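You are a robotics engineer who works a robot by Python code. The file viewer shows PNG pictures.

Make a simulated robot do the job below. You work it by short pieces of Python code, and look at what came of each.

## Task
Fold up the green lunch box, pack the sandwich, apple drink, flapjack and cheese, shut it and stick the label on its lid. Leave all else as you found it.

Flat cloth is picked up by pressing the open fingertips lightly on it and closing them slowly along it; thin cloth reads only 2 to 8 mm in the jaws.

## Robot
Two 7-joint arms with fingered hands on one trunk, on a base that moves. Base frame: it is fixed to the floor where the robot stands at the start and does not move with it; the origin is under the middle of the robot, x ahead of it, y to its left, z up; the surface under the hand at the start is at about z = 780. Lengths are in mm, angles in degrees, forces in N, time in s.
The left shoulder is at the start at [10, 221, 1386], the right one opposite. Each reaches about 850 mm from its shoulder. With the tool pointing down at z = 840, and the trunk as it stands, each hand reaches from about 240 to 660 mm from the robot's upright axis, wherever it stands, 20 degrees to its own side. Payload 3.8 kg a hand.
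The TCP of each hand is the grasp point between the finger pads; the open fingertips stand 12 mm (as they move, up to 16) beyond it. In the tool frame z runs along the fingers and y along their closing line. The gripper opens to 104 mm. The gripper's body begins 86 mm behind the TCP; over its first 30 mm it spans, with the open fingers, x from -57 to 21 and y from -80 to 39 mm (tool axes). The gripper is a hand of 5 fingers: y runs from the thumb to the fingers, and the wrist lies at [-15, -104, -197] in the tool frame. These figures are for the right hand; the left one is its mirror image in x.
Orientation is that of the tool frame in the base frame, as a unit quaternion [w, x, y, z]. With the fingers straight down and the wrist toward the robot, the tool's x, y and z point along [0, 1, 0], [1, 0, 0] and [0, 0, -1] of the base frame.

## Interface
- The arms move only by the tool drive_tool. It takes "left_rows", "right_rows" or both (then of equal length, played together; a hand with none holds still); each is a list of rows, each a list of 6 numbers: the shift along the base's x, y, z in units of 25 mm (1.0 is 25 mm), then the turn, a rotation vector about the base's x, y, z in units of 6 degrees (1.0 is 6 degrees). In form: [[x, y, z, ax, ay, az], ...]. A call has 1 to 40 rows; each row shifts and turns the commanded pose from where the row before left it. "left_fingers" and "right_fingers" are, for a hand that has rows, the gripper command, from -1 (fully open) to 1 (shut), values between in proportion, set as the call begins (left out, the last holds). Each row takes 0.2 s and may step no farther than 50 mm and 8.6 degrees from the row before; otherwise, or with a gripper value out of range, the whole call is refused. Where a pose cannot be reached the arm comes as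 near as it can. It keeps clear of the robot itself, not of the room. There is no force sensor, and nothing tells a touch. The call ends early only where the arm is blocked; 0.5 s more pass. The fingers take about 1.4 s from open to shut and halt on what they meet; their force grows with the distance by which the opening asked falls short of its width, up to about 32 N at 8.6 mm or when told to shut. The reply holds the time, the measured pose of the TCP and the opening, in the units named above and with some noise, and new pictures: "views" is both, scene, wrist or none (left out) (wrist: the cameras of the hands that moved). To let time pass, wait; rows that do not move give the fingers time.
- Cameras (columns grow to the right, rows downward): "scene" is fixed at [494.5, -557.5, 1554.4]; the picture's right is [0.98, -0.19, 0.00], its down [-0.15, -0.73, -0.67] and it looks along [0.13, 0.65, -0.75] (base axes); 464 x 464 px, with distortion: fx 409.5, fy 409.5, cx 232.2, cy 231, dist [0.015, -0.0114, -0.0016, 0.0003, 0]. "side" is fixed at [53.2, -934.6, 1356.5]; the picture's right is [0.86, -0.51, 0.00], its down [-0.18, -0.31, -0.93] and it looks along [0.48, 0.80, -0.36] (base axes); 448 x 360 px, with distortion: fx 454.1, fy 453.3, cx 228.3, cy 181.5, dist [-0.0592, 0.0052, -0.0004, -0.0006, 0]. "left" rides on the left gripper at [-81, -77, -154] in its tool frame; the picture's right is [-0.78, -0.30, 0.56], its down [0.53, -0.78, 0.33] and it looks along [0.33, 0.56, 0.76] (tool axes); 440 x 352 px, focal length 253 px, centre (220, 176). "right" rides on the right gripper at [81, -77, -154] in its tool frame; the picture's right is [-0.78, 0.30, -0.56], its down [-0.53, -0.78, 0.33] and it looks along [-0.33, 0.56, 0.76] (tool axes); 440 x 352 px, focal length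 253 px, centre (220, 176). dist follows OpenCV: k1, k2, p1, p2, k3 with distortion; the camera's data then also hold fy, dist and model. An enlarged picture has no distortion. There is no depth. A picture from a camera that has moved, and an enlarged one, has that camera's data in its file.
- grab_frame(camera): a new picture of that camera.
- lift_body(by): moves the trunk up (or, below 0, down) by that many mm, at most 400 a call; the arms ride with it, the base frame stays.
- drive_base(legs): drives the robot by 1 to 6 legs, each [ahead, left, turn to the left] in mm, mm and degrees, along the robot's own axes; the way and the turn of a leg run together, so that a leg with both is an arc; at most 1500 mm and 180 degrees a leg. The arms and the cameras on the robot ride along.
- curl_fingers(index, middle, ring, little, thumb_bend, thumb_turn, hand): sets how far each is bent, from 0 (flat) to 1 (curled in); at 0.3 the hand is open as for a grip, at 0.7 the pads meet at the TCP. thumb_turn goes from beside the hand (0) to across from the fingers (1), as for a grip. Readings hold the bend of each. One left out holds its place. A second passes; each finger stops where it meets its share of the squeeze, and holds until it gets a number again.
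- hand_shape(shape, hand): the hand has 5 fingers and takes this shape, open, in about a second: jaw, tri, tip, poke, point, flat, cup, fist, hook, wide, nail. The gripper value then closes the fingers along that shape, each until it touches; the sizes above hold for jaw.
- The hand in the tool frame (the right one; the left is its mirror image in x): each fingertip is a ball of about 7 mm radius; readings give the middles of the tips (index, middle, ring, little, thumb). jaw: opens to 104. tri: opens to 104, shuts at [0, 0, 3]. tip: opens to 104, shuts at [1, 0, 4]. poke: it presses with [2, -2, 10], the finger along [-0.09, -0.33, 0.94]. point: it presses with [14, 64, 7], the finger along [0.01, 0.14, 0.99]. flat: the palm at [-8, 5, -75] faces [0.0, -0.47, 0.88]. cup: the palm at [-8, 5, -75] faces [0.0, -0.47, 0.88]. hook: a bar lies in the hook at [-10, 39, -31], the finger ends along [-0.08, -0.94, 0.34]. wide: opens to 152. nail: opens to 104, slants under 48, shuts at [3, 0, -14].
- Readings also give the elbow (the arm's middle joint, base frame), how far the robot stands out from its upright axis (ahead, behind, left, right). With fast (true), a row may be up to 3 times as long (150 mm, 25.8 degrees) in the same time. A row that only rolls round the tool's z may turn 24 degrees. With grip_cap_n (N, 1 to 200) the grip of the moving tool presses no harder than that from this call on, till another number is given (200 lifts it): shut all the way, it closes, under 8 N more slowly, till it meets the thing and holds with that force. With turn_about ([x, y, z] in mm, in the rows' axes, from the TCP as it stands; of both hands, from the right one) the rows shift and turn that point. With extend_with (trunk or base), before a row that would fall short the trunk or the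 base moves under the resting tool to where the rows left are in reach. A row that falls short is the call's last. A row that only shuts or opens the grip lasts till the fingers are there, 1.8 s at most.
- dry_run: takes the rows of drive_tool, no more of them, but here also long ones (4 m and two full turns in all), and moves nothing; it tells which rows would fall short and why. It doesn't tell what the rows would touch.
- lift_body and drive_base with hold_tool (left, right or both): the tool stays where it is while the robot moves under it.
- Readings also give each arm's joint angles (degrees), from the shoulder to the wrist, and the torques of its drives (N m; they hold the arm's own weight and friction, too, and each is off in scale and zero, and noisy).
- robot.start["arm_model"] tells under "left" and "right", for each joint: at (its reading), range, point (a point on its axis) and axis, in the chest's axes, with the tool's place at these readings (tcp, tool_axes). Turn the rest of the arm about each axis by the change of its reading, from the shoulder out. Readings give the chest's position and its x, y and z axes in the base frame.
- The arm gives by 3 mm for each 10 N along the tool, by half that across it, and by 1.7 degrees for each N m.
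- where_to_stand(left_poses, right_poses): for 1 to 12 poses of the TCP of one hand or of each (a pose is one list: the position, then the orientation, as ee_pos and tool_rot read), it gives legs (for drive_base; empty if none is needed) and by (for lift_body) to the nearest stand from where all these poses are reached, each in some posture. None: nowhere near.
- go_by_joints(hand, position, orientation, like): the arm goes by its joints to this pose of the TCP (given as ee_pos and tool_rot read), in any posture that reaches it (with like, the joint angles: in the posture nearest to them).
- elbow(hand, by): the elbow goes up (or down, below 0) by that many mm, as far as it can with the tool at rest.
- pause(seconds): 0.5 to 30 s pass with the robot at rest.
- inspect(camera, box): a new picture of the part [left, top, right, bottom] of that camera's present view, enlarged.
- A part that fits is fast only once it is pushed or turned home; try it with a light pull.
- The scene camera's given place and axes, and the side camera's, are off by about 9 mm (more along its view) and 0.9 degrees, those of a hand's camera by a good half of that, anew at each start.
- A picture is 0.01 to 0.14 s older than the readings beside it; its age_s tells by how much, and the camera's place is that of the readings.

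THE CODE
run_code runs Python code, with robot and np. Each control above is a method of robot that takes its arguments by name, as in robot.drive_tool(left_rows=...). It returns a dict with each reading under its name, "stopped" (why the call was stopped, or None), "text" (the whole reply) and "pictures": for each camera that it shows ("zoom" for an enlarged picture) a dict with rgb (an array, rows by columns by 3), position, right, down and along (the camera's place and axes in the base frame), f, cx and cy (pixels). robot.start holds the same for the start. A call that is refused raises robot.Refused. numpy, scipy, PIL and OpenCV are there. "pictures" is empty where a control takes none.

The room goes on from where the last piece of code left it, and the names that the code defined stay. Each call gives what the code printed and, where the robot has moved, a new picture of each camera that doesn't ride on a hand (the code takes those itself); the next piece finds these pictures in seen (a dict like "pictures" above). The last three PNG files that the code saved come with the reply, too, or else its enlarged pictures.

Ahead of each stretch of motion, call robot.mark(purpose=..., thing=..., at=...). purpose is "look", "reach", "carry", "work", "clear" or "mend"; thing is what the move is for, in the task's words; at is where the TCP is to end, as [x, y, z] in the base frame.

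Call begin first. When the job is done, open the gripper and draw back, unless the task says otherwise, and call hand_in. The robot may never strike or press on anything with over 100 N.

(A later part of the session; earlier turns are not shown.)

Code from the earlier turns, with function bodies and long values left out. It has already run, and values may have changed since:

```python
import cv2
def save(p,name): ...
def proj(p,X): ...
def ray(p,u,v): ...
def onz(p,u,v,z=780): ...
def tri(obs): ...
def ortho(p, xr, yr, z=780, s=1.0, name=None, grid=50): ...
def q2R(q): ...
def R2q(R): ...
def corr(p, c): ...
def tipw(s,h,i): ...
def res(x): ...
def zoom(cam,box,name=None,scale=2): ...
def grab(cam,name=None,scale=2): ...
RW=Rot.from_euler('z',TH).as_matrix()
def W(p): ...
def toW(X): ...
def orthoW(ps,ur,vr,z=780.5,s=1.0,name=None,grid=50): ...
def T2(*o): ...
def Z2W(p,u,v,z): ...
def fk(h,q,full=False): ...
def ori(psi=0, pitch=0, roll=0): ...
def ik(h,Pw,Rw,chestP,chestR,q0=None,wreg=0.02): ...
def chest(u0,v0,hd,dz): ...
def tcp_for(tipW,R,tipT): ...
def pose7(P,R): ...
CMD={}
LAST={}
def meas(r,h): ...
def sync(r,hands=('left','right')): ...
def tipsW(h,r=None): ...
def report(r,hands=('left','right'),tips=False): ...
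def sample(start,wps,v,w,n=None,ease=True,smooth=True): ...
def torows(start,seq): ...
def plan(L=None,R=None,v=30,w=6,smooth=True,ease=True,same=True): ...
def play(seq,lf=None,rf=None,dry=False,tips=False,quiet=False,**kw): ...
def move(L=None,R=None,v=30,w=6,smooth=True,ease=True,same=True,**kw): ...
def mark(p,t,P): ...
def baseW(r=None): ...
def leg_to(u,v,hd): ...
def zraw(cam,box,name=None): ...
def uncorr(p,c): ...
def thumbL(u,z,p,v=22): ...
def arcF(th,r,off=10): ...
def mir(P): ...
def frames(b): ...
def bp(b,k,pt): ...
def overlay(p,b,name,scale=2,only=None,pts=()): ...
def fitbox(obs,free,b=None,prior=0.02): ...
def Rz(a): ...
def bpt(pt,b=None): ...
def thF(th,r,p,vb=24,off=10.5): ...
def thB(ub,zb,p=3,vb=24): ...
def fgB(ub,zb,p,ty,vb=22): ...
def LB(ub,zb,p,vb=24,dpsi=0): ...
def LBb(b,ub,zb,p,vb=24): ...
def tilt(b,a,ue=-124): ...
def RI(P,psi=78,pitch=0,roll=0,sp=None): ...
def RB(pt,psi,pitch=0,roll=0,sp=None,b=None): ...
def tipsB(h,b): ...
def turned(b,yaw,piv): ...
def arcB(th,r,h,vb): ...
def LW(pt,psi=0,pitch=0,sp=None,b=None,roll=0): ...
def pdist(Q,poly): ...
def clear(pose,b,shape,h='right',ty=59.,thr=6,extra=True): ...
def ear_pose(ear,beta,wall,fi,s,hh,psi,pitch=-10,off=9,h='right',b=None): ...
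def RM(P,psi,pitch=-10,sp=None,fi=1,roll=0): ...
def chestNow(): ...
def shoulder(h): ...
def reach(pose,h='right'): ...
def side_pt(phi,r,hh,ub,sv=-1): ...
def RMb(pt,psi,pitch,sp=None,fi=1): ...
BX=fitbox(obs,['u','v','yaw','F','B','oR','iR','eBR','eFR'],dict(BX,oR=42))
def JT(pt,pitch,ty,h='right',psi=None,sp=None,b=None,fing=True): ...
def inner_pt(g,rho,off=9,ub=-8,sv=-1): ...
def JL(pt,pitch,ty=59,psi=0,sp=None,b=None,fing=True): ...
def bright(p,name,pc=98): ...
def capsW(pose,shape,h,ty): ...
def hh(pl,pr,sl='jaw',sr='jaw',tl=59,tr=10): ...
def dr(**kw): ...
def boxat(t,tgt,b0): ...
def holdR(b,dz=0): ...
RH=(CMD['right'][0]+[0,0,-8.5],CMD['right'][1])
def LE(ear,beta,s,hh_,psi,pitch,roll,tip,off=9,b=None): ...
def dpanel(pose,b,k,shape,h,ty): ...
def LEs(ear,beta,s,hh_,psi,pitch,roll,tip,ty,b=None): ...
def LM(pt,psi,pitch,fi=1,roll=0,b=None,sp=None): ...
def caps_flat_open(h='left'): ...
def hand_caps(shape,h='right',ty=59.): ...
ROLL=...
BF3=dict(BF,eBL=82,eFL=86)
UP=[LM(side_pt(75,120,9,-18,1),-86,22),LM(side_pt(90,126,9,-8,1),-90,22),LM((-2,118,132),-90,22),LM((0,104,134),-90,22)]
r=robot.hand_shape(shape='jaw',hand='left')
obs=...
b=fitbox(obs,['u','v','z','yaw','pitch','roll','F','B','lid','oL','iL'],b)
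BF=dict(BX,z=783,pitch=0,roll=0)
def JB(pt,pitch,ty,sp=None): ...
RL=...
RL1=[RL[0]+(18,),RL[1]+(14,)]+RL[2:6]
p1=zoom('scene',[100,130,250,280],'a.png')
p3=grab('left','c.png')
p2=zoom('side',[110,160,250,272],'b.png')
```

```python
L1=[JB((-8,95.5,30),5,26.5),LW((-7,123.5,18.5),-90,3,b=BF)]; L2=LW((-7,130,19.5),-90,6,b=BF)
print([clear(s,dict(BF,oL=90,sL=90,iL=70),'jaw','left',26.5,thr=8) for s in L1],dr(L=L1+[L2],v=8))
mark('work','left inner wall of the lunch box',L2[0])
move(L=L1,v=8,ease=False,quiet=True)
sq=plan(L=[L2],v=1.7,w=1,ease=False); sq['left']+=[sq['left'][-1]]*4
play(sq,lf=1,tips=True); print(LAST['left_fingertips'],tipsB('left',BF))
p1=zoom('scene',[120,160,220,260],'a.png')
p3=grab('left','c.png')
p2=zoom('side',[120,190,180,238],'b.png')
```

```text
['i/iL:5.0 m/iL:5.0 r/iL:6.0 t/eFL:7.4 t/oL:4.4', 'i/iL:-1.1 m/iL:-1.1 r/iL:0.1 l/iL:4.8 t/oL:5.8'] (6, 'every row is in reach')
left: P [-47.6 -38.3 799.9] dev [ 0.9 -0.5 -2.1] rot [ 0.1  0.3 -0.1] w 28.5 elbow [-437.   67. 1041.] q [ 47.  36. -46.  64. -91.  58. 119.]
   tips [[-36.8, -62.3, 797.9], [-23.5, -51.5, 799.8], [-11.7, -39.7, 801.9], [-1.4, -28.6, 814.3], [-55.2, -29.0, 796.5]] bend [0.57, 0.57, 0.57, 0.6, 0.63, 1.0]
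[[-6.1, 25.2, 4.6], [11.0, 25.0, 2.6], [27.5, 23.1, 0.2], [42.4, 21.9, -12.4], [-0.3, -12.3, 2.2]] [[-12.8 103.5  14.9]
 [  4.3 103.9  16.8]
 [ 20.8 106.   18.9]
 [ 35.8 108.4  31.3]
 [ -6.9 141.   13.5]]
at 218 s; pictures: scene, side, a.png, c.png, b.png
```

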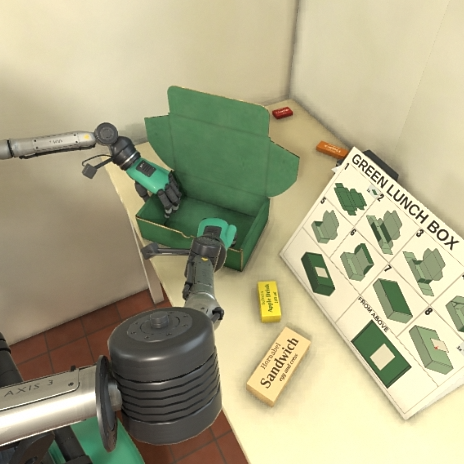

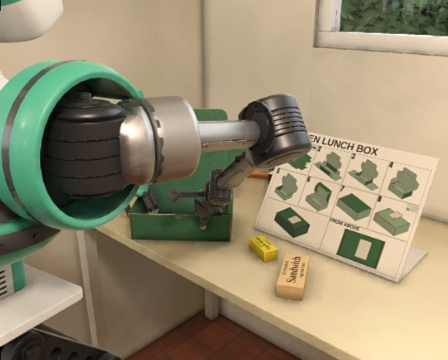

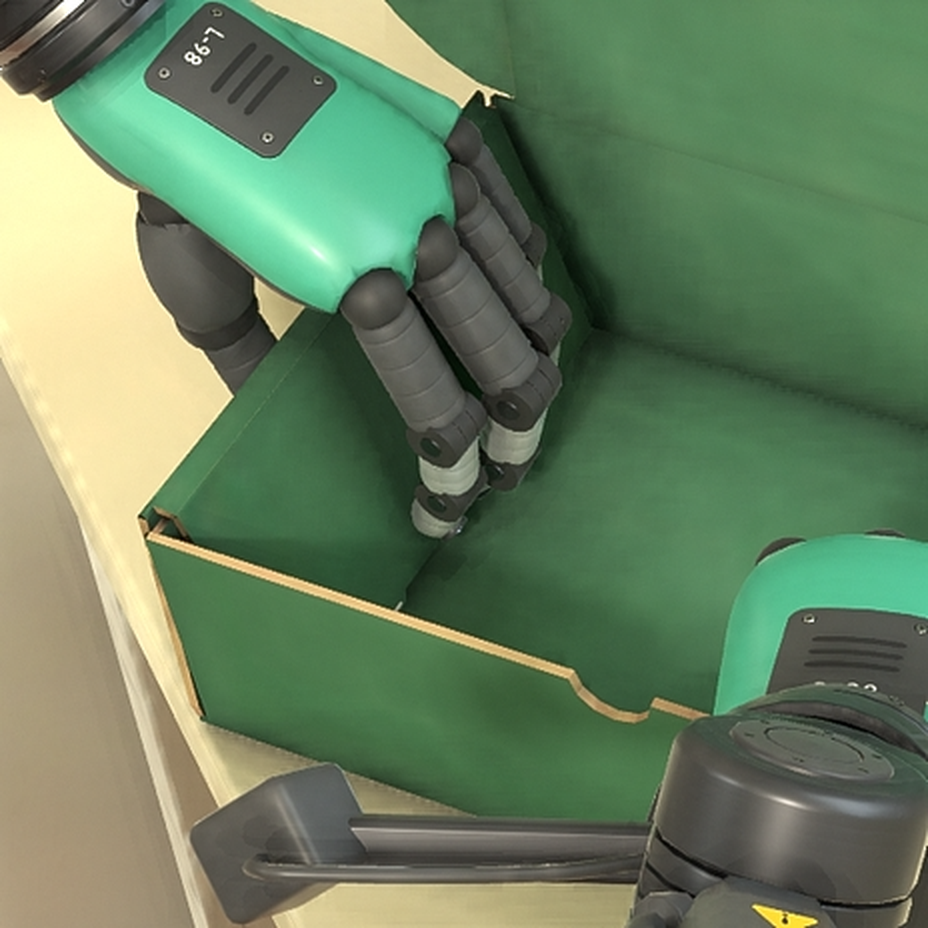

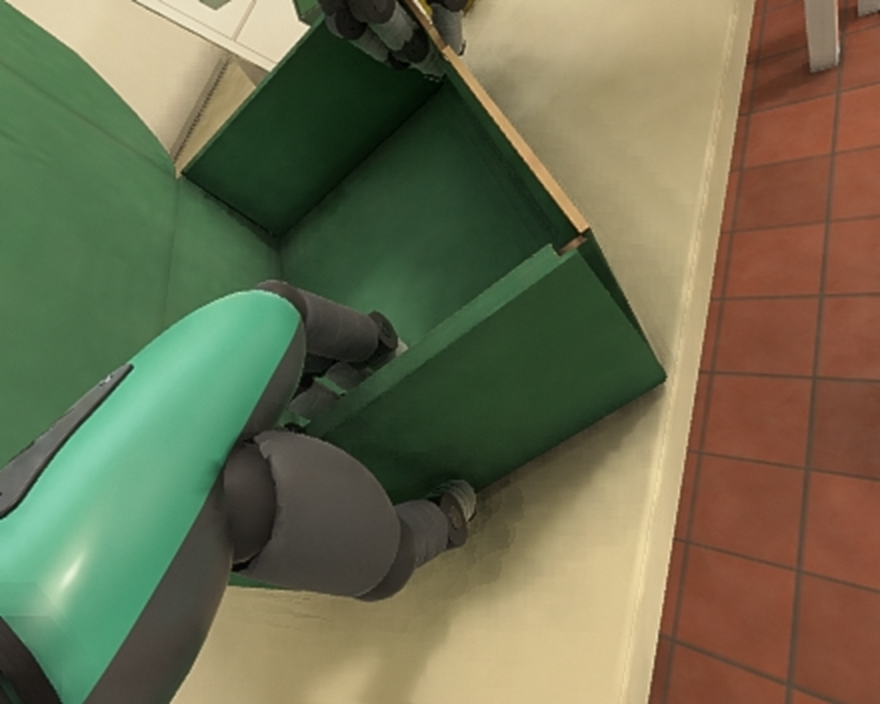

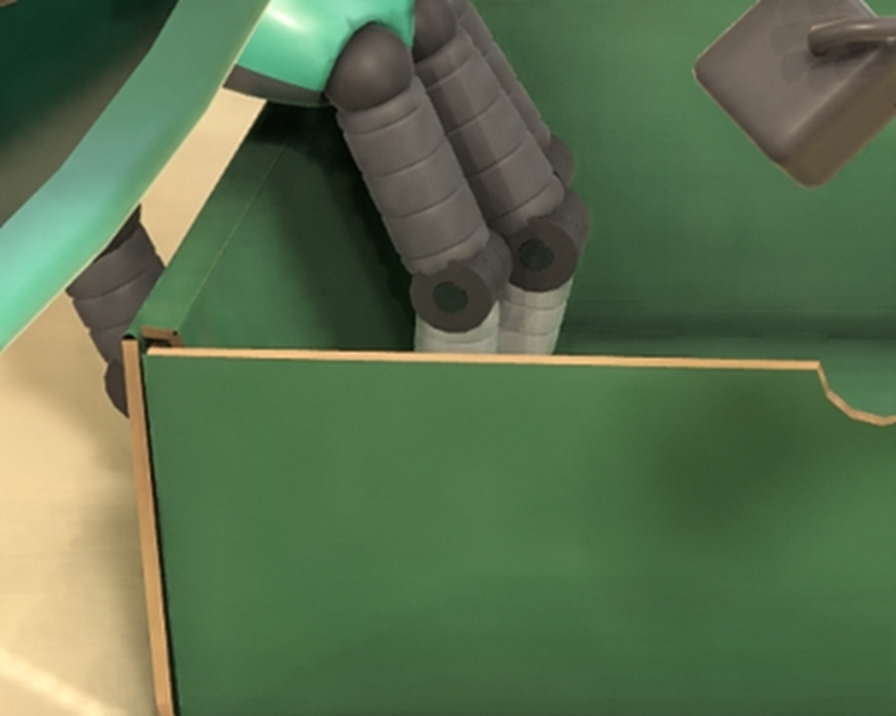

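```python
L3=LW((-7,129,21.5),-90,9,b=BF)
mark('work','left inner wall of the lunch box',L3[0])
sq=plan(L=[L3],v=0.6,w=0.8,ease=False); sq['left']+=[sq['left'][-1]]*3
play(sq,lf=1,grip_cap_n=200,tips=True); print(LAST['left_fingertips'],tipsB('left',BF))
p1=zoom('scene',[120,160,220,260],'a.png')
p3=grab('left','c.png')
p2=zoom('side',[120,190,180,238],'b.png')
```

```text
left: P [-48.7 -35.2 800.5] dev [-0.8  3.4 -3.5] rot [ 0.8  0.5 -0.2] w 14.6 elbow [-440.   69. 1039.] q [ 46.  36. -44.  64. -89.  57. 116.]
   tips [[-45.1, -51.1, 800.0], [-31.0, -40.5, 800.8], [-17.4, -29.1, 803.5], [-4.8, -21.3, 816.5], [-51.1, -32.7, 799.3]] bend [0.66, 0.66, 0.65, 0.64, 0.69, 1.0]
[[-6.9, 14.6, 2.6], [10.7, 14.9, 1.8], [28.5, 14.6, -0.9], [43.2, 18.0, -13.6], [-0.4, -3.6, 0.7]] [[-12.5 117.4  17. ]
 [  5.1 117.2  17.8]
 [ 22.9 117.8  20.5]
 [ 37.6 116.2  33.5]
 [ -5.9 135.7  16.3]]
at 219 s; pictures: scene, side, a.png, c.png, b.png
```

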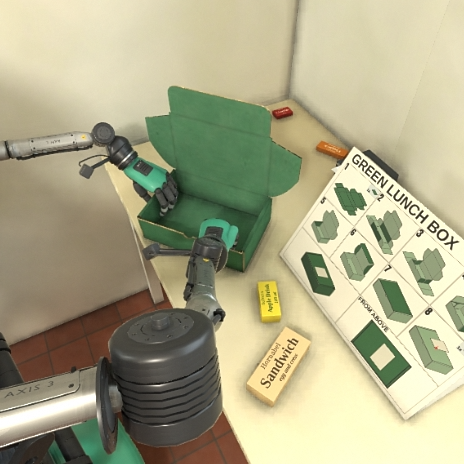

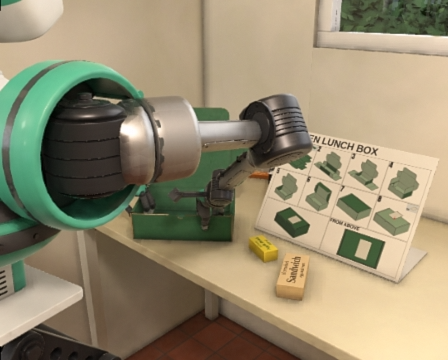

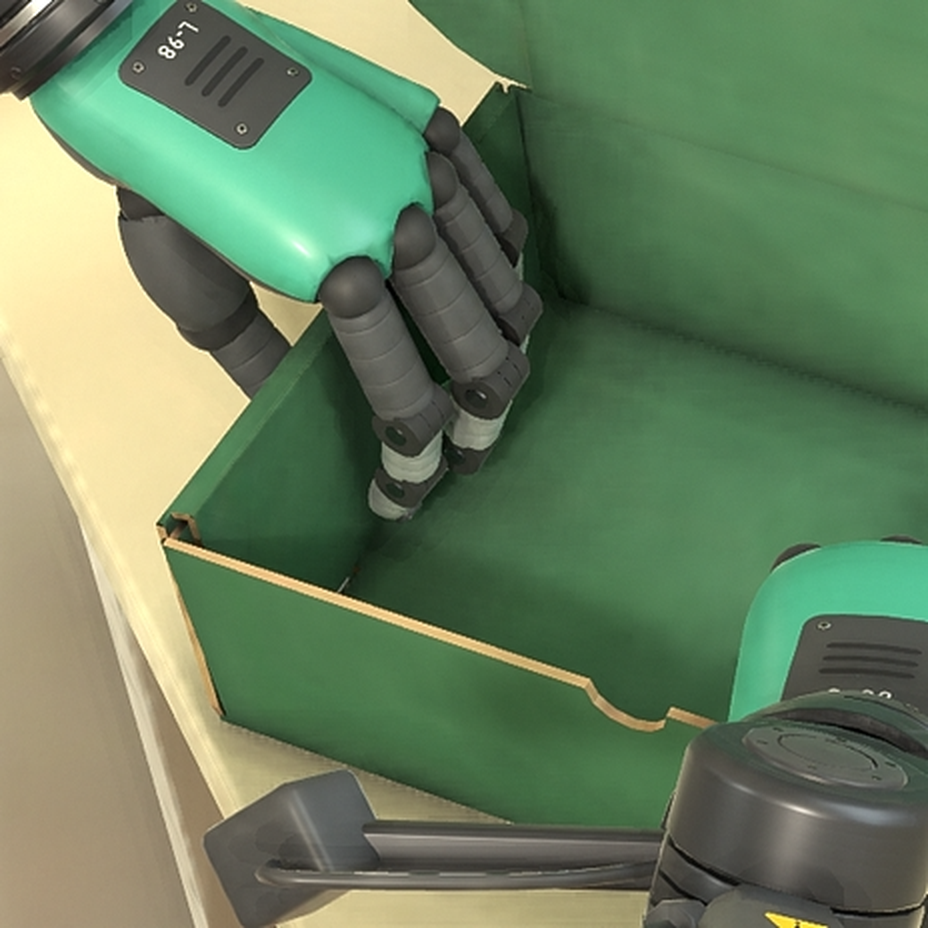

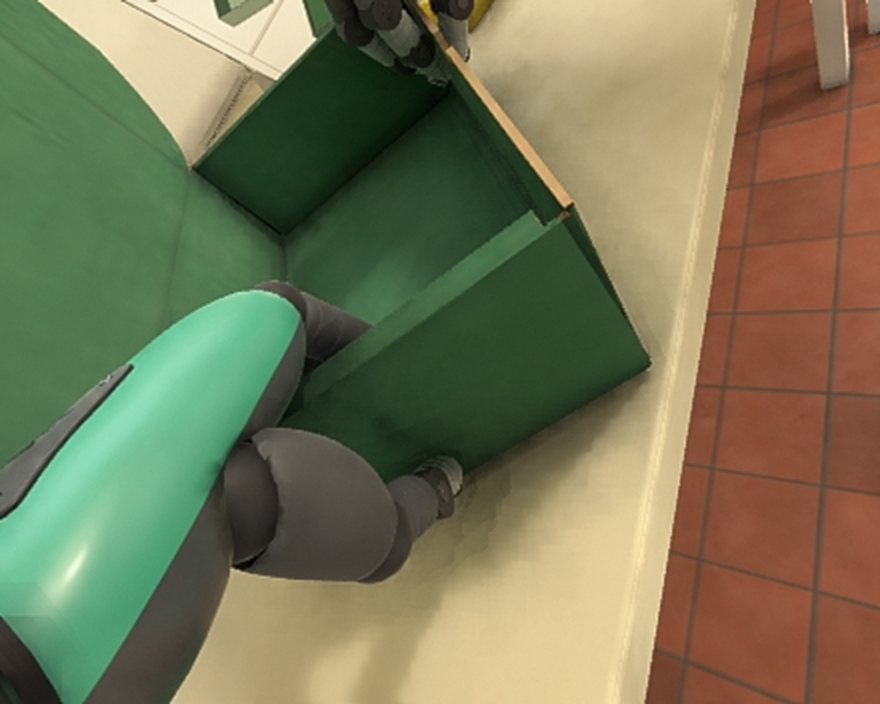

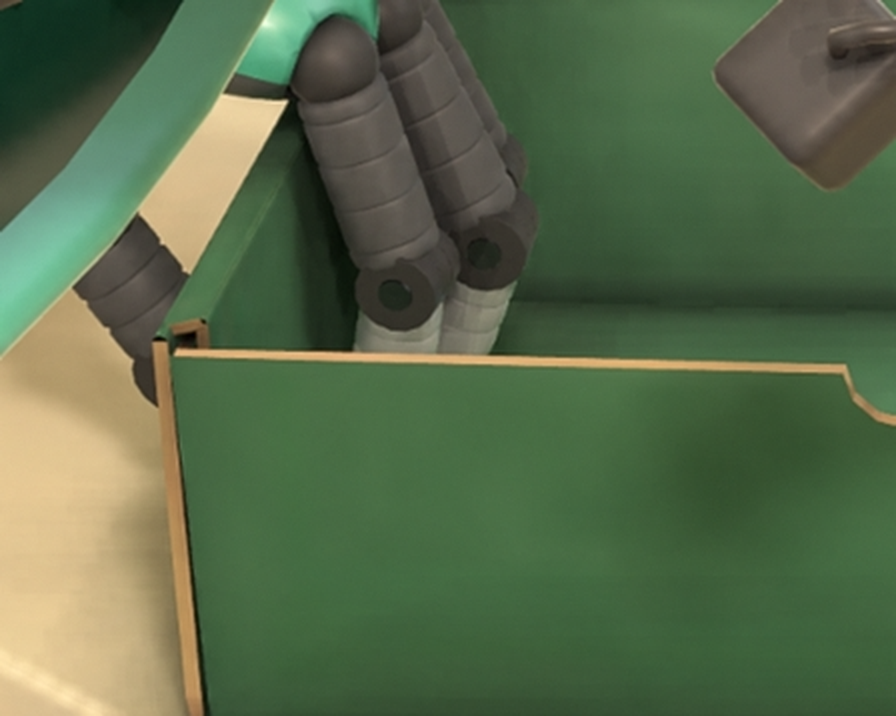

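```python
L4=LW((-7,131,12.5),-90,4,b=BF)
mark('work','left inner wall of the lunch box',L4[0])
play(plan(L=[L4],v=3,w=2,ease=False),grip_cap_n=14,tips=True); print(LAST['left_fingertips'],tipsB('left',BF))
play({'left':[CMD['left']]*2},lf=0.55,grip_cap_n=200,tips=True); print(tipsB('left',BF))
p1=zoom('scene',[120,160,220,260],'a.png')
p3=grab('left','c.png')
p2=zoom('side',[120,190,180,238],'b.png')
```

```text
left: P [-48.4 -36.2 797.4] dev [0.7 0.8 2.4] rot [ 0.1 -0.1  0.1] w 15.4 elbow [-433.   67. 1045.] q [ 48.  36. -47.  64. -92.  58. 120.]
   tips [[-43.4, -52.1, 795.8], [-29.3, -42.0, 796.1], [-17.4, -32.4, 799.2], [-3.9, -23.1, 812.3], [-51.6, -32.7, 796.2]] bend [0.65, 0.65, 0.64, 0.64, 0.75, 1.0]
[[-5.9, 15.4, 2.7], [11.5, 16.2, 2.4], [26.8, 16.1, -0.6], [43.2, 18.0, -13.6], [-0.4, -4.8, 0.9]] [[-11.8 115.6  12.8]
 [  5.6 114.9  13.1]
 [ 20.9 115.2  16.2]
 [ 37.3 114.2  29.3]
 [ -6.3 135.9  13.2]]
left: P [-48.7 -36.2 795.1] dev [0.4 0.8 0.1] rot [ 0.2  0.2 -0. ] w 19.9 elbow [-432.   68. 1044.] q [ 48.  35. -48.  64. -93.  58. 120.]
   tips [[-43.8, -52.1, 793.4], [-29.6, -42.0, 793.8], [-16.9, -33.4, 797.5], [-3.3, -26.0, 808.9], [-53.4, -28.3, 792.6]] bend [0.65, 0.65, 0.63, 0.62, 0.65, 1.0]
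[[-12.1 115.8  10.4]
 [  5.3 115.1  10.8]
 [ 20.6 114.1  14.5]
 [ 35.9 111.5  25.9]
 [ -5.1 140.5   9.6]]
at 222 s; pictures: scene, side, a.png, c.png, b.png
```

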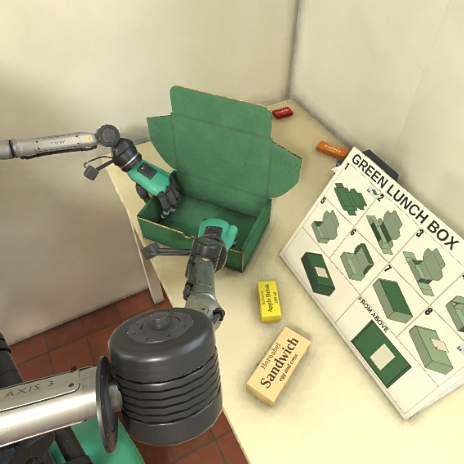

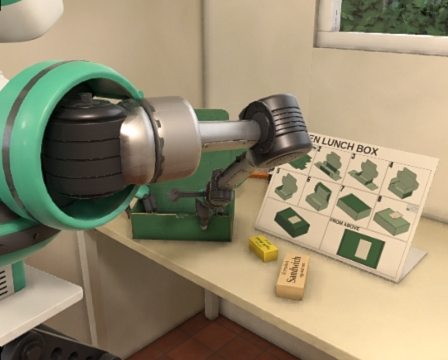

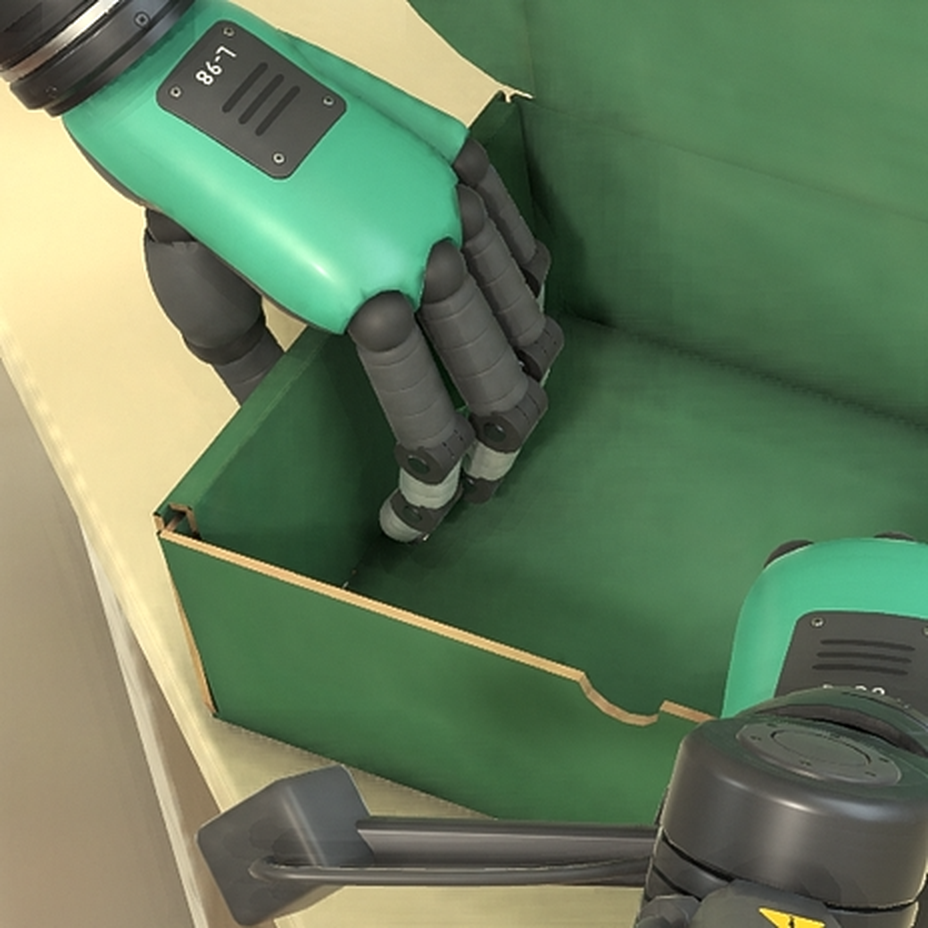

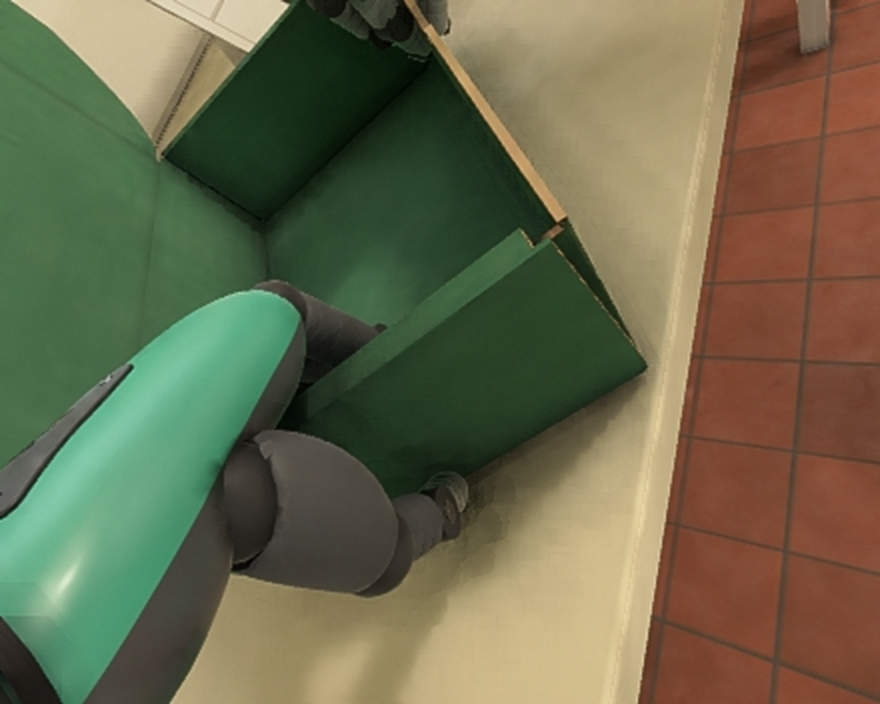

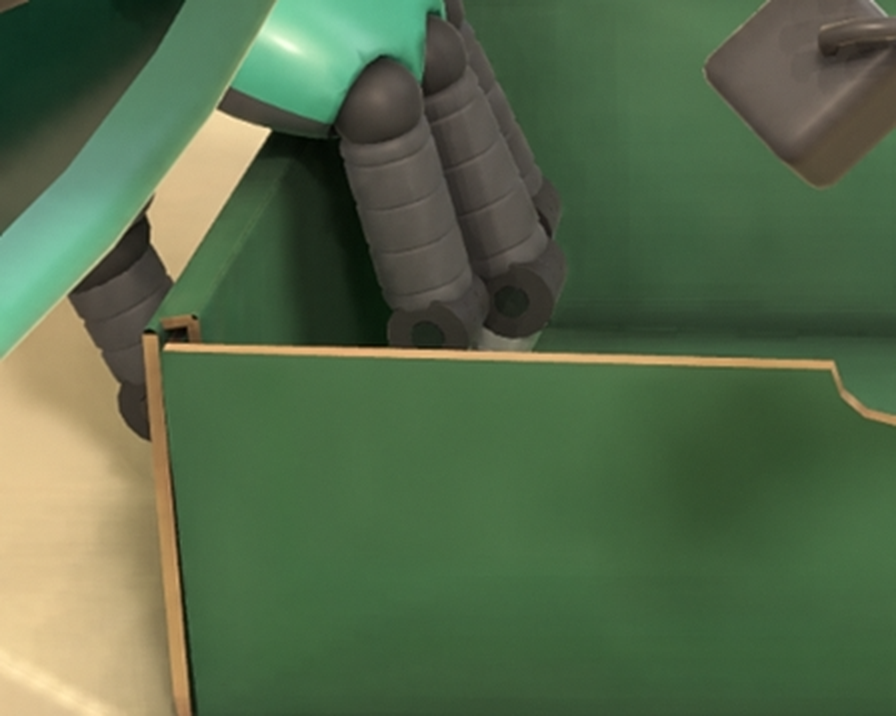

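```python
b=dict(BF,oL=90,sL=78,iL=102)
obs=[(p1,'F',(-165,131,-1.5),162,535),(p1,'oL',(-87,134,-3),213,715),(p1,'oL',(-87,211,-3),156,516),(p1,'iL',(-82,218,-3),188,509),(p1,'B',(166,131,0),505,92),
(p2,'F',(-165,131,-1.5),165,347),(p2,'oL',(-87,211,-1.5),151,334),(p2,'iL',(-82,218,-1.5),196,317),
(p3,'oL',(-87,134,-3),647,370),(p3,'oL',(-87,211,-3),551,243),(p3,'sL',(-82,218,-3),520,229),(p3,'F',(-165,131,-1.5),562,220),(p3,'B',(166,-131,0),160,157)]
b=fitbox(obs,['u','v','z','yaw','F','B'],b); BX.update(b); BF=dict(BX,z=783); print(tipsB('left',BF))
UP=[LW((-8,131,60),-90,0,b=BF),LW((-11,133,96),-90,-4,b=BF),JB((-12,129.5,90),-4,15)]
print([clear(s,BF,'jaw','left',17,thr=5) for s in UP],dr(L=UP+[JB((-12,129.5,70),-4,15)],v=25))
mark('work','top of the left wall of the lunch box',UP[-1][0])
move(L=UP[:2]+[UP[2]+(8,)],v=26,lf=0.68,tips=True); print(tipsB('left',BF))
p3=zoom('left',[170,150,290,246],'c.png')
p1=zoom('scene',[120,160,220,260],'a.png')
```

```text
{'u': 37.4, 'v': -136.9, 'z': 783.1, 'yaw': 38.5, 'F': 86.9, 'B': 88.8} res [-0.4 -0.8 -1.2 -0.4 -0.2 -0.2  2.7 -0.   0.3  0.6 -0.9  0.  -0.2  0.7 -0.2  0.4  0.7 -1.2  0.5  0.4 -1.   0.2 -0.  -0.3 -0.3  0. ]
[[-10.8 116.9  10.4]
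 [  6.6 115.9  10.8]
 [ 21.9 114.8  14.5]
 [ 37.2 112.1  25.9]
 [ -3.5 141.5   9.6]]
['i/iL:4.2 m/iL:4.2 r/iL:4.2 l/iL:4.2 t/oL:4.0', '', 'i/sL:3.9 m/sL:3.9'] (7, 'every row is in reach')
left: P [-63.2 -32.4 876.5] dev [-1.4 -0.8 -1. ] rot [-0.1 -0.2 -0. ] w 15.1 elbow [-432.   92. 1075.] q [ 55.  41. -50.  77. -98.  68. 137.]
   tips [[-58.3, -47.8, 871.6], [-45.0, -37.7, 870.9], [-31.8, -28.3, 876.1], [-17.9, -20.7, 887.0], [-73.5, -19.7, 874.1]] bend [0.63, 0.64, 0.64, 0.64, 0.64, 1.0]
[[-19.4 129.3  88.6]
 [ -2.7 129.   87.9]
 [ 13.4 128.1  93.1]
 [ 29.  125.4 104. ]
 [-13.8 160.7  91.1]]
at 224 s; pictures: scene, side, c.png, a.png
```

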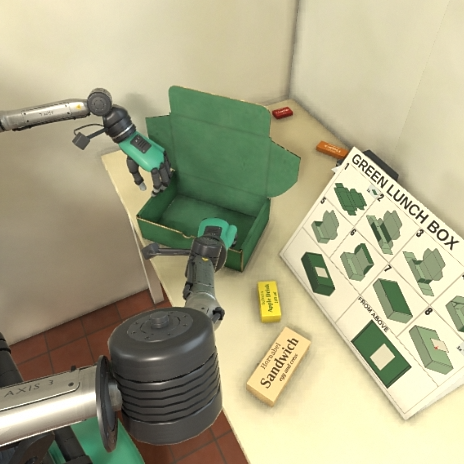

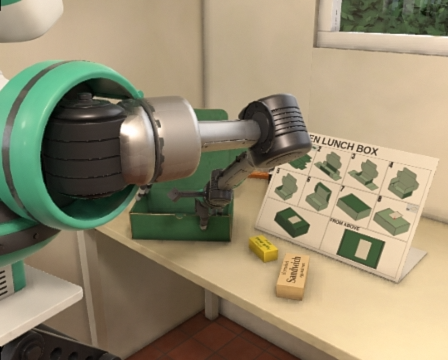

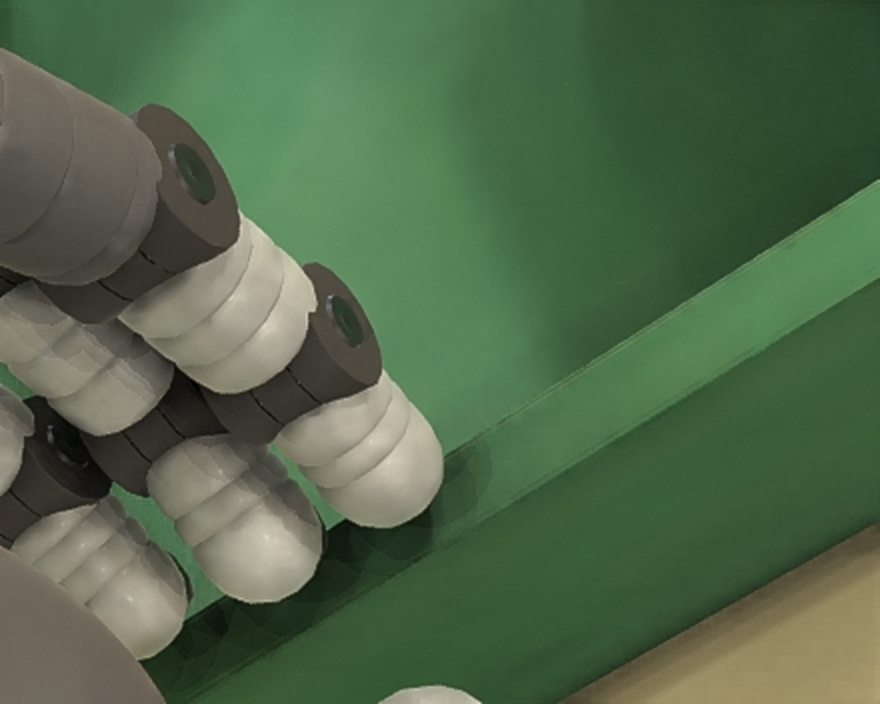

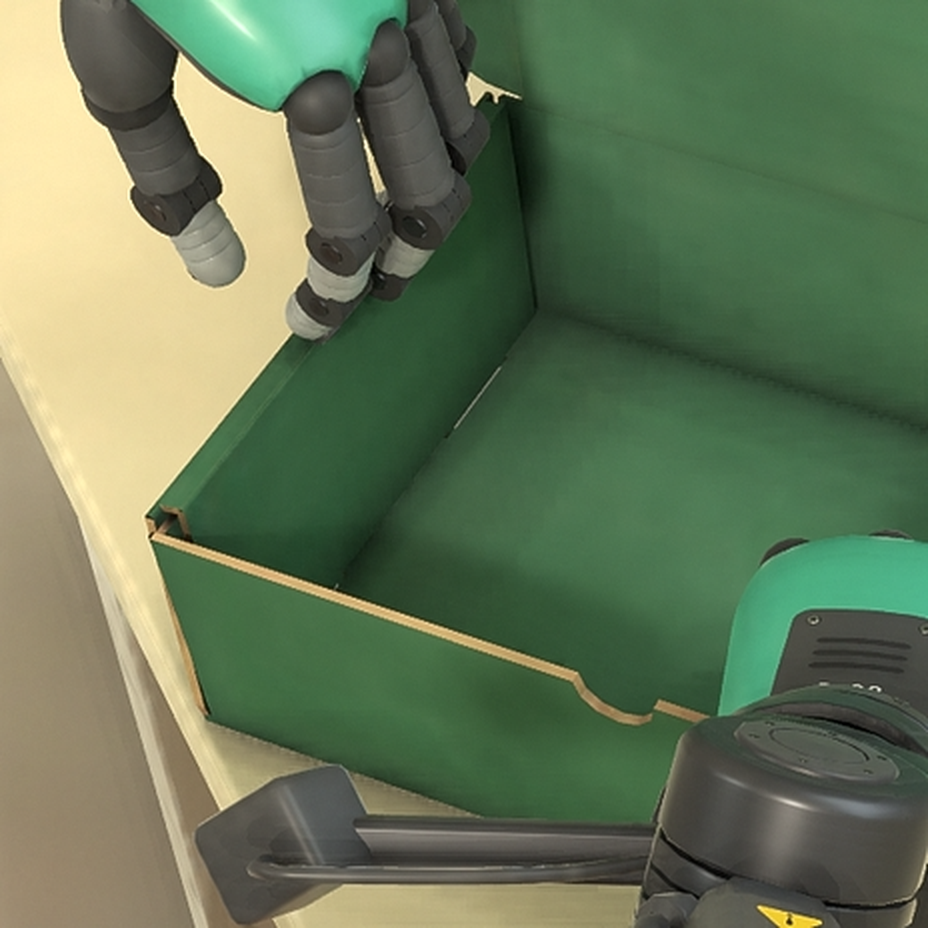

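```python
for px in ((445,457),(878,180),(435,548),(878,280)):
    print(np.round(Rz(-BF['yaw'])@(np.array(Z2W(p3,*px,783+78))-bpt((0,0,0),BF)),1))
print([np.round(proj(p3,W(t))[0]*2) for t in tipsW('left')[:2]])
vin=(Rz(-BF['yaw'])@(np.array(Z2W(p3,445,457,783+78))-bpt((0,0,0),BF)))[1]
D=JB((-12,vin+3,69),-4,15)
mark('work','top of the left wall of the lunch box',D[0])
move(L=[JB((-12,vin+3,86),-4,15,sp=4),D],v=6,ease=False,tips=True); print(tipsB('left',BF))
p1=zoom('scene',[120,160,220,260],'a.png')
p2=zoom('side',[120,190,180,238],'b.png')
```

```text
[-22.2 129.   78.5]
[-77.9 128.9  78.5]
[-16.9 137.4  78.5]
[-72.9 137.9  78.5]
[array([376., 457.]), array([261., 531.])]
left: P [-60.5 -35.3 871. ] dev [ 2.8 -5.7 14.5] rot [-1.  -1.   0.1] w 15.7 elbow [-434.   88. 1075.] q [ 54.  41. -50.  75. -98.  66. 135.]
   tips [[-57.8, -47.8, 867.3], [-44.9, -36.9, 868.6], [-29.2, -31.1, 871.1], [-15.5, -23.4, 882.0], [-70.8, -22.7, 868.2]] bend [0.68, 0.69, 0.64, 0.64, 0.65, 1.0]
[[-19.1 129.   84.3]
 [ -2.2 129.5  85.6]
 [ 13.7 124.2  88.1]
 [ 29.3 121.8  99. ]
 [-13.6 156.7  85.2]]
at 225 s; pictures: scene, side, a.png, b.png
```

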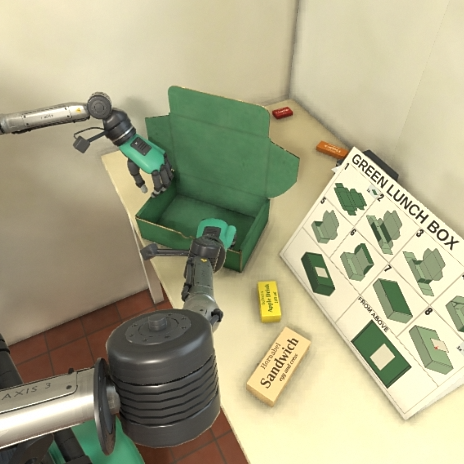

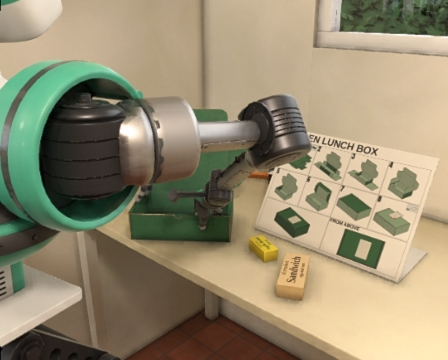

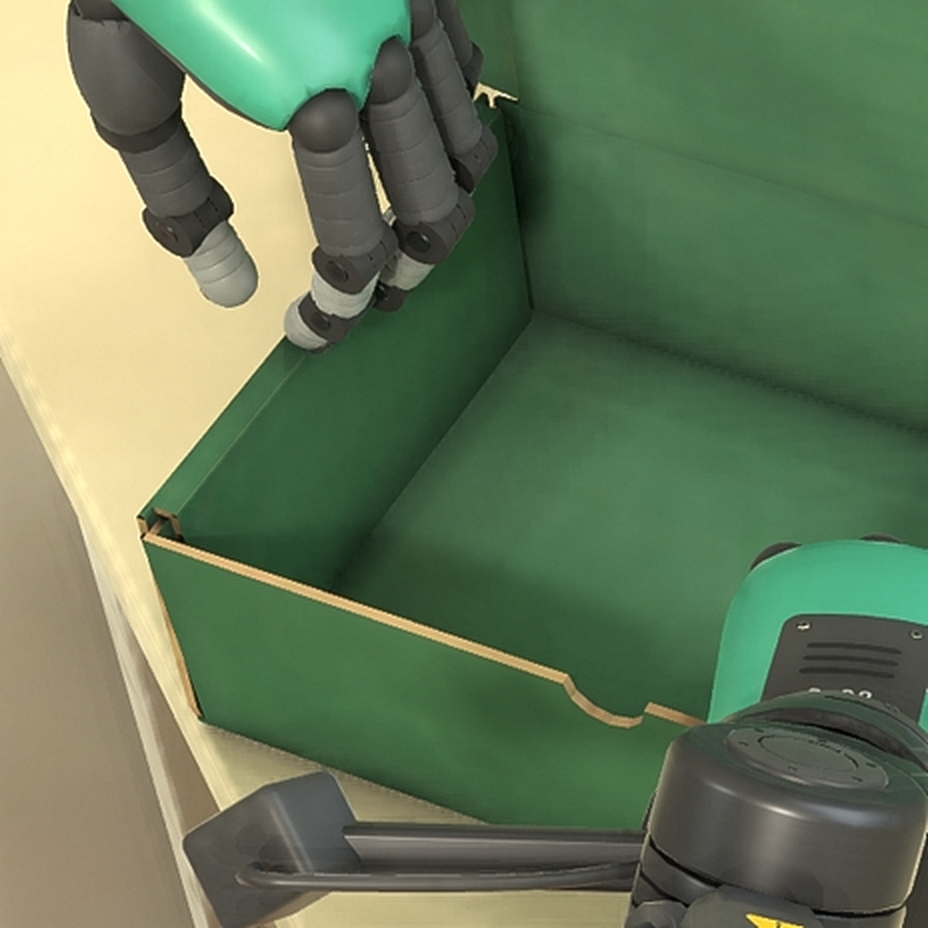

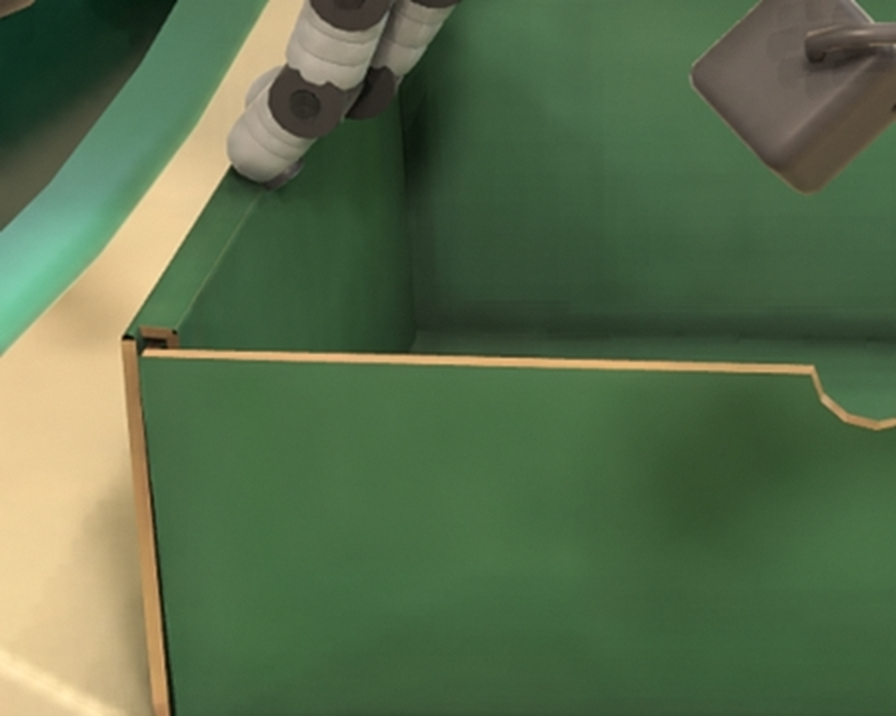

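```python
BX.update(sL=92,iL=88)
p1=grab('scene','a.png'); p2=grab('side','b.png')
far=[(np.array([499,-38,793.]),ori(28,0)),(np.array([474,197,793.]),ori(0,0))]
for ps in ([far[0]],[far[1]],far):
    r=robot.where_to_stand(left_poses=[pose7(*p) for p in ps]); print(r['text'])
print(baseW(),shoulder('left'),shoulder('right'),LAST['stands out'],LAST['trunk travel left (down, up)'])
print([k for k in robot.start.keys()]); print(robot.start['text'][:1500])
```

```text
legs: [[300.0, -75.0, 0.0], [0.0, 0.0, -30.0]]
by: -200.0
legs: [[300.0, 225.0, 0.0], [0.0, 0.0, -30.0]]
by: -200.0
legs: [[300.0, 150.0, 0.0], [0.0, 0.0, -60.0]]
by: -200.0
[-573.5 -343.3   11.9] [-587.6 -121.5 1211.4] [-495.7 -554.  1210.9] [632.0, 331.0, 471.0, 415.0] [-286.0, 170.0]
['stopped', 'text', 'clock', 'left_ee_pos', 'left_tool_rot', 'left_width', 'left_shape', 'left_bend', 'left_fingertips', 'left_joint angles', 'left_joint torques', 'left_elbow', 'right_ee_pos', 'right_tool_rot', 'right_width', 'right_shape', 'right_bend', 'right_fingertips', 'right_joint angles', 'right_joint torques', 'right_elbow', 'trunk travel left (down, up)', 'robot x, y, heading', 'stands out', 'chest position', 'chest axes', 'pictures', 'arm_model']
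clock: 0.0
left_ee_pos: [427.9, 299.7, 951.7]
left_tool_rot: [0.001, 0.707, 0.707, 0.0]
left_width: 103.8
left_shape: jaw
left_bend: [0.3, 0.3, 0.3, 0.3, 0.3, 0.97]
left_fingertips: [[-6.5, 58.3, 3.3], [11.5, 58.6, 4.9], [27.9, 60.1, 0.6], [43.5, 57.3, -19.5], [-0.3, -58.9, 2.2]]
left_joint angles: [-9.1, 25.3, 1.0, 110.4, 20.3, -63.1, 8.6]
left_joint torques: [5.46, 3.05, 3.1, 5.77, -0.07, 0.65, -0.02]
left_elbow: [-1.8, 347.3, 1121.7]
right_ee_pos: [526.2, -112.7, 933.9]
right_tool_rot: [0.0, 0.707, 0.707, 0.0]
right_width: 103.6
right_shape: jaw
right_bend: [0.3, 0.3, 0.3, 0.3, 0.3, 0.97]
right_fingertips: [[6.2, 57.9, 3.1], [-10.8, 59.1, 3.5], [-28.1, 58.8, 0.2], [-43.4, 57.0, -18.7], [-0.2, -59.1, 2.7]]
right_joint angles: [18.6, 13.6, -29.8, 87.0, 2.3, -64.3, 31.5]
right_joint torques: [11.74, -0.2, 2.39, 6.89, -0.3, 0.67, -0.05]
right_elbow: [128.4, -275.6, 1120.4]
trunk travel left (down, up): [-456.0, 0.0]
robot x, y, heading: [0.6, 0.9, -0.2]
stands out: [601.0, 320.0, 412.0, 347.0]
chest position: [-30.3, -0.9, 1385.0]
chest axes: [[1.0, 0.0, -0.0002], [0.0, 1.0, 0.0], [0.0002, 0.0, 1.0]]
at 225 s; pictures: scene, side, a.png, b.png
```

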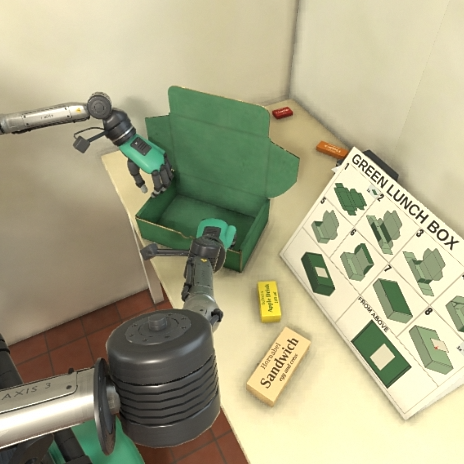

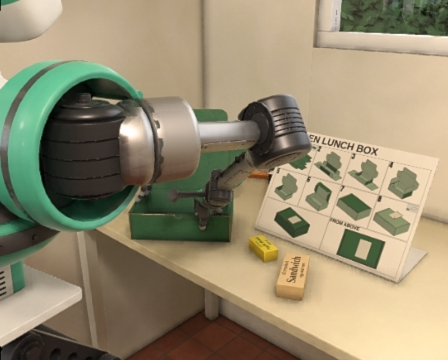

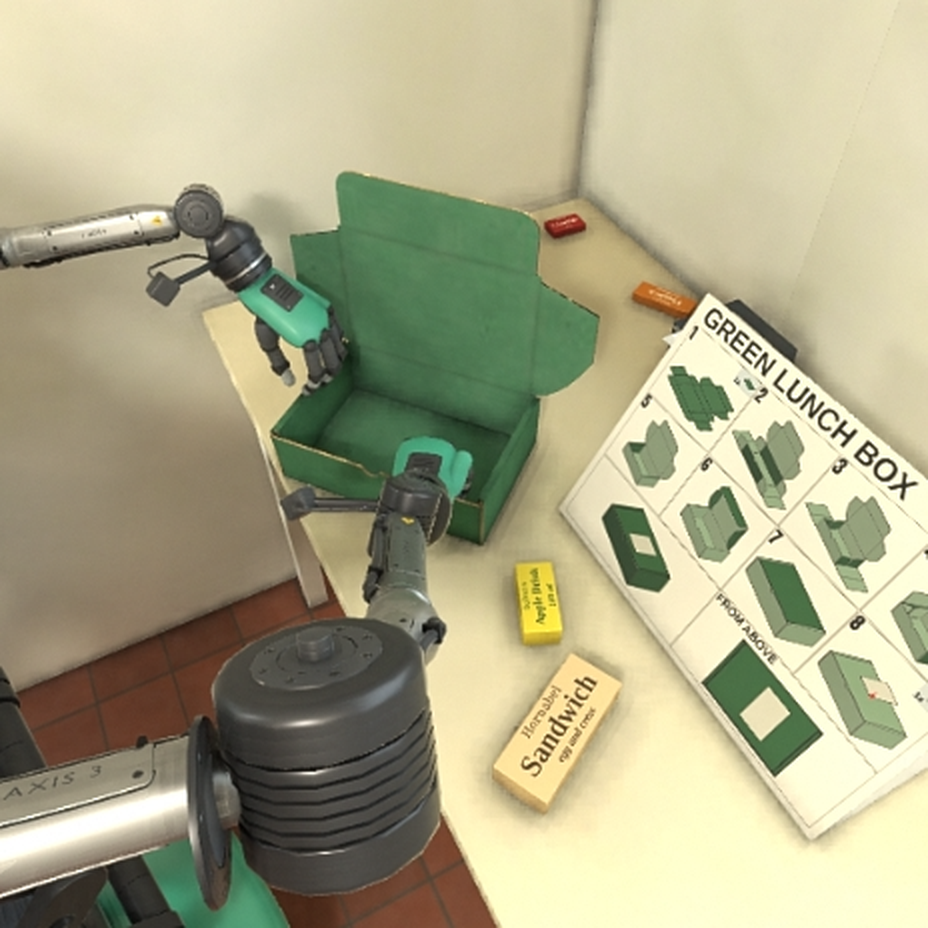

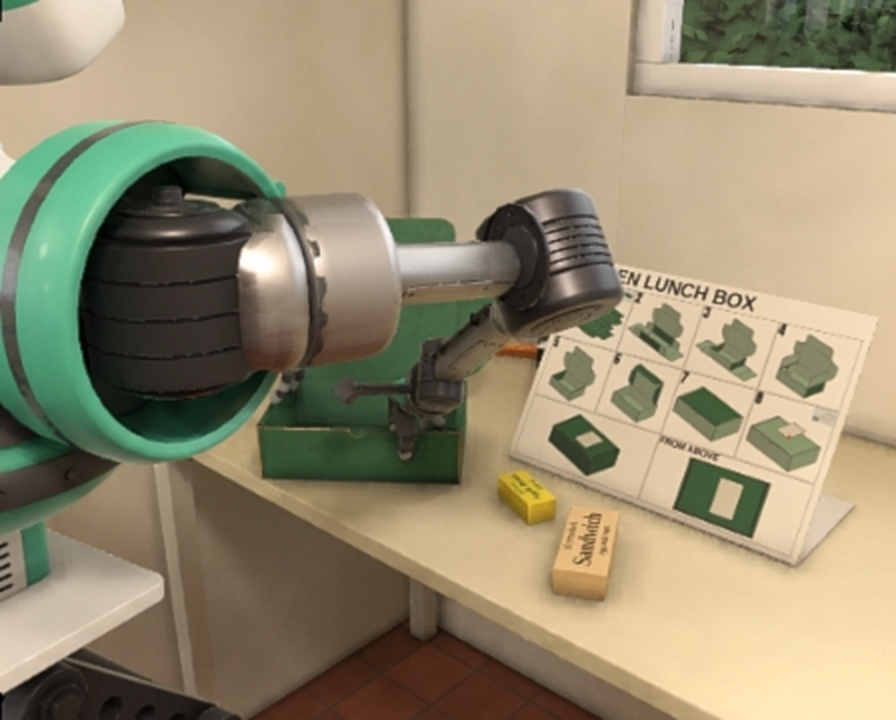

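```python
def ray(p,px,py,s=1):
    a=np.array(Z2W(p,px*2/s,py*2/s,0)); c=toW(p['position']); d=a-c; return c,d/np.linalg.norm(d)
def tri2(r1,r2):
    A=np.zeros((3,3));B=np.zeros(3)
    for c,d in (r1,r2): M=np.eye(3)-np.outer(d,d); A+=M;B+=M@c
    return np.linalg.solve(A,B)
def rob(X,bw): 
    d=X[:2]-np.array(bw[:2]); a=np.radians(bw[2]); return np.round([d[0]*np.cos(a)+d[1]*np.sin(a),-d[0]*np.sin(a)+d[1]*np.cos(a),X[2]])
old=(-537.3,-258.3,11.9); new=baseW(); sh=np.array([new[0]-old[0],new[1]-old[1],0])
c,d=ray(p2,70.5,261); X=tri2((c+sh,d),ray(p2,81.5,292.5)); print('plate corner',rob(X,new))
for lat in (-60,-100,-140):
    for nm,(px,py) in {'knee top':(82,312),'knee front':(106,345)}.items():
        c,d=ray(p2,px,py); ts=np.linspace(300,1500,2400); Q=np.array([rob(c+t*d,old) for t in ts]); print(lat,nm,Q[np.abs(Q[:,1]-lat).argmin()])
p3=zoom('scene',[235,270,325,415],'a.png'); p4=zoom('side',[240,228,320,305],'b.png')
```

```text
Traceback (most recent call last):
  File "code14", line 4, in Z2W
    def Z2W(p,u,v,z): return toW(onz(p,u/2,v/2,z))
                                 ~~~^^^^^^^^^^^^^
  File "code4", line 17, in onz
    d=ray(p,u,v); return p['position']+d*(z-p['position'][2])/d[2]
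  File "code146", line 2, in ray
    a=np.array(Z2W(p,px*2/s,py*2/s,0)); c=toW(p['position']); d=a-c; return c,d/np.linalg.norm(d)
               ~~~^^^^^^^^^^^^^^^^^^^
  File "code14", line 4, in Z2W
    def Z2W(p,u,v,z): return toW(onz(p,u/2,v/2,z))
                                 ~~~^^^^^^^^^^^^^
RecursionError: maximum recursion depth exceeded
at 225 s; pictures: none, as the robot has not moved
```

```python
def ray(p,u,v):
    x=(u-p['cx'])/p['f']; y=(v-p['cy'])/p.get('fy',p['f'])
    if p.get('dist') is not None:
        xy=cv2.undistortPoints(np.array([[[x,y]]],float),np.eye(3),np.array(p['dist'],float))[0,0]; x,y=xy
    d=p['along']+x*p['right']+y*p['down']; return d/np.linalg.norm(d)
def rayW_(p,px,py): return toW(p['position']),RW.T@ray(p,px,py)
def meet_(r1,r2):
    A=np.zeros((3,3));B=np.zeros(3)
    for c,d in (r1,r2): M=np.eye(3)-np.outer(d,d); A+=M;B+=M@c
    return np.linalg.solve(A,B)
def inrob_(X,bw): 
    d=X[:2]-np.array(bw[:2]); a=np.radians(bw[2]); return np.round([d[0]*np.cos(a)+d[1]*np.sin(a),-d[0]*np.sin(a)+d[1]*np.cos(a),X[2]])
old_=(-537.3,-258.3,11.9); new_=baseW(); sh_=np.array([new_[0]-old_[0],new_[1]-old_[1],0])
c,d=rayW_(p2,70.5,261); X=meet_((c+sh_,d),rayW_(p2,81.5,292.5)); print('plate corner',inrob_(X,new_))
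for lat in (-60,-100,-140):
    for nm,(px,py) in {'knee top':(82,312),'knee front':(106,345)}.items():
        c,d=rayW_(p2,px,py); Q=np.array([inrob_(c+t*d,old_) for t in np.linspace(300,1500,2400)]); print(lat,nm,Q[np.abs(Q[:,1]-lat).argmin()])
p3=zoom('scene',[235,270,325,415],'a.png'); p4=zoom('side',[240,228,320,305],'b.png')
```

```text
plate corner [  32. -179. 1004.]
-60 knee top [135. -60. 798.]
-60 knee front [186. -60. 678.]
-100 knee top [ 103. -100.  834.]
-100 knee front [ 150. -100.  722.]
-140 knee top [  70. -140.  870.]
-140 knee front [ 115. -140.  765.]
at 225 s; pictures: a.png, b.png
```

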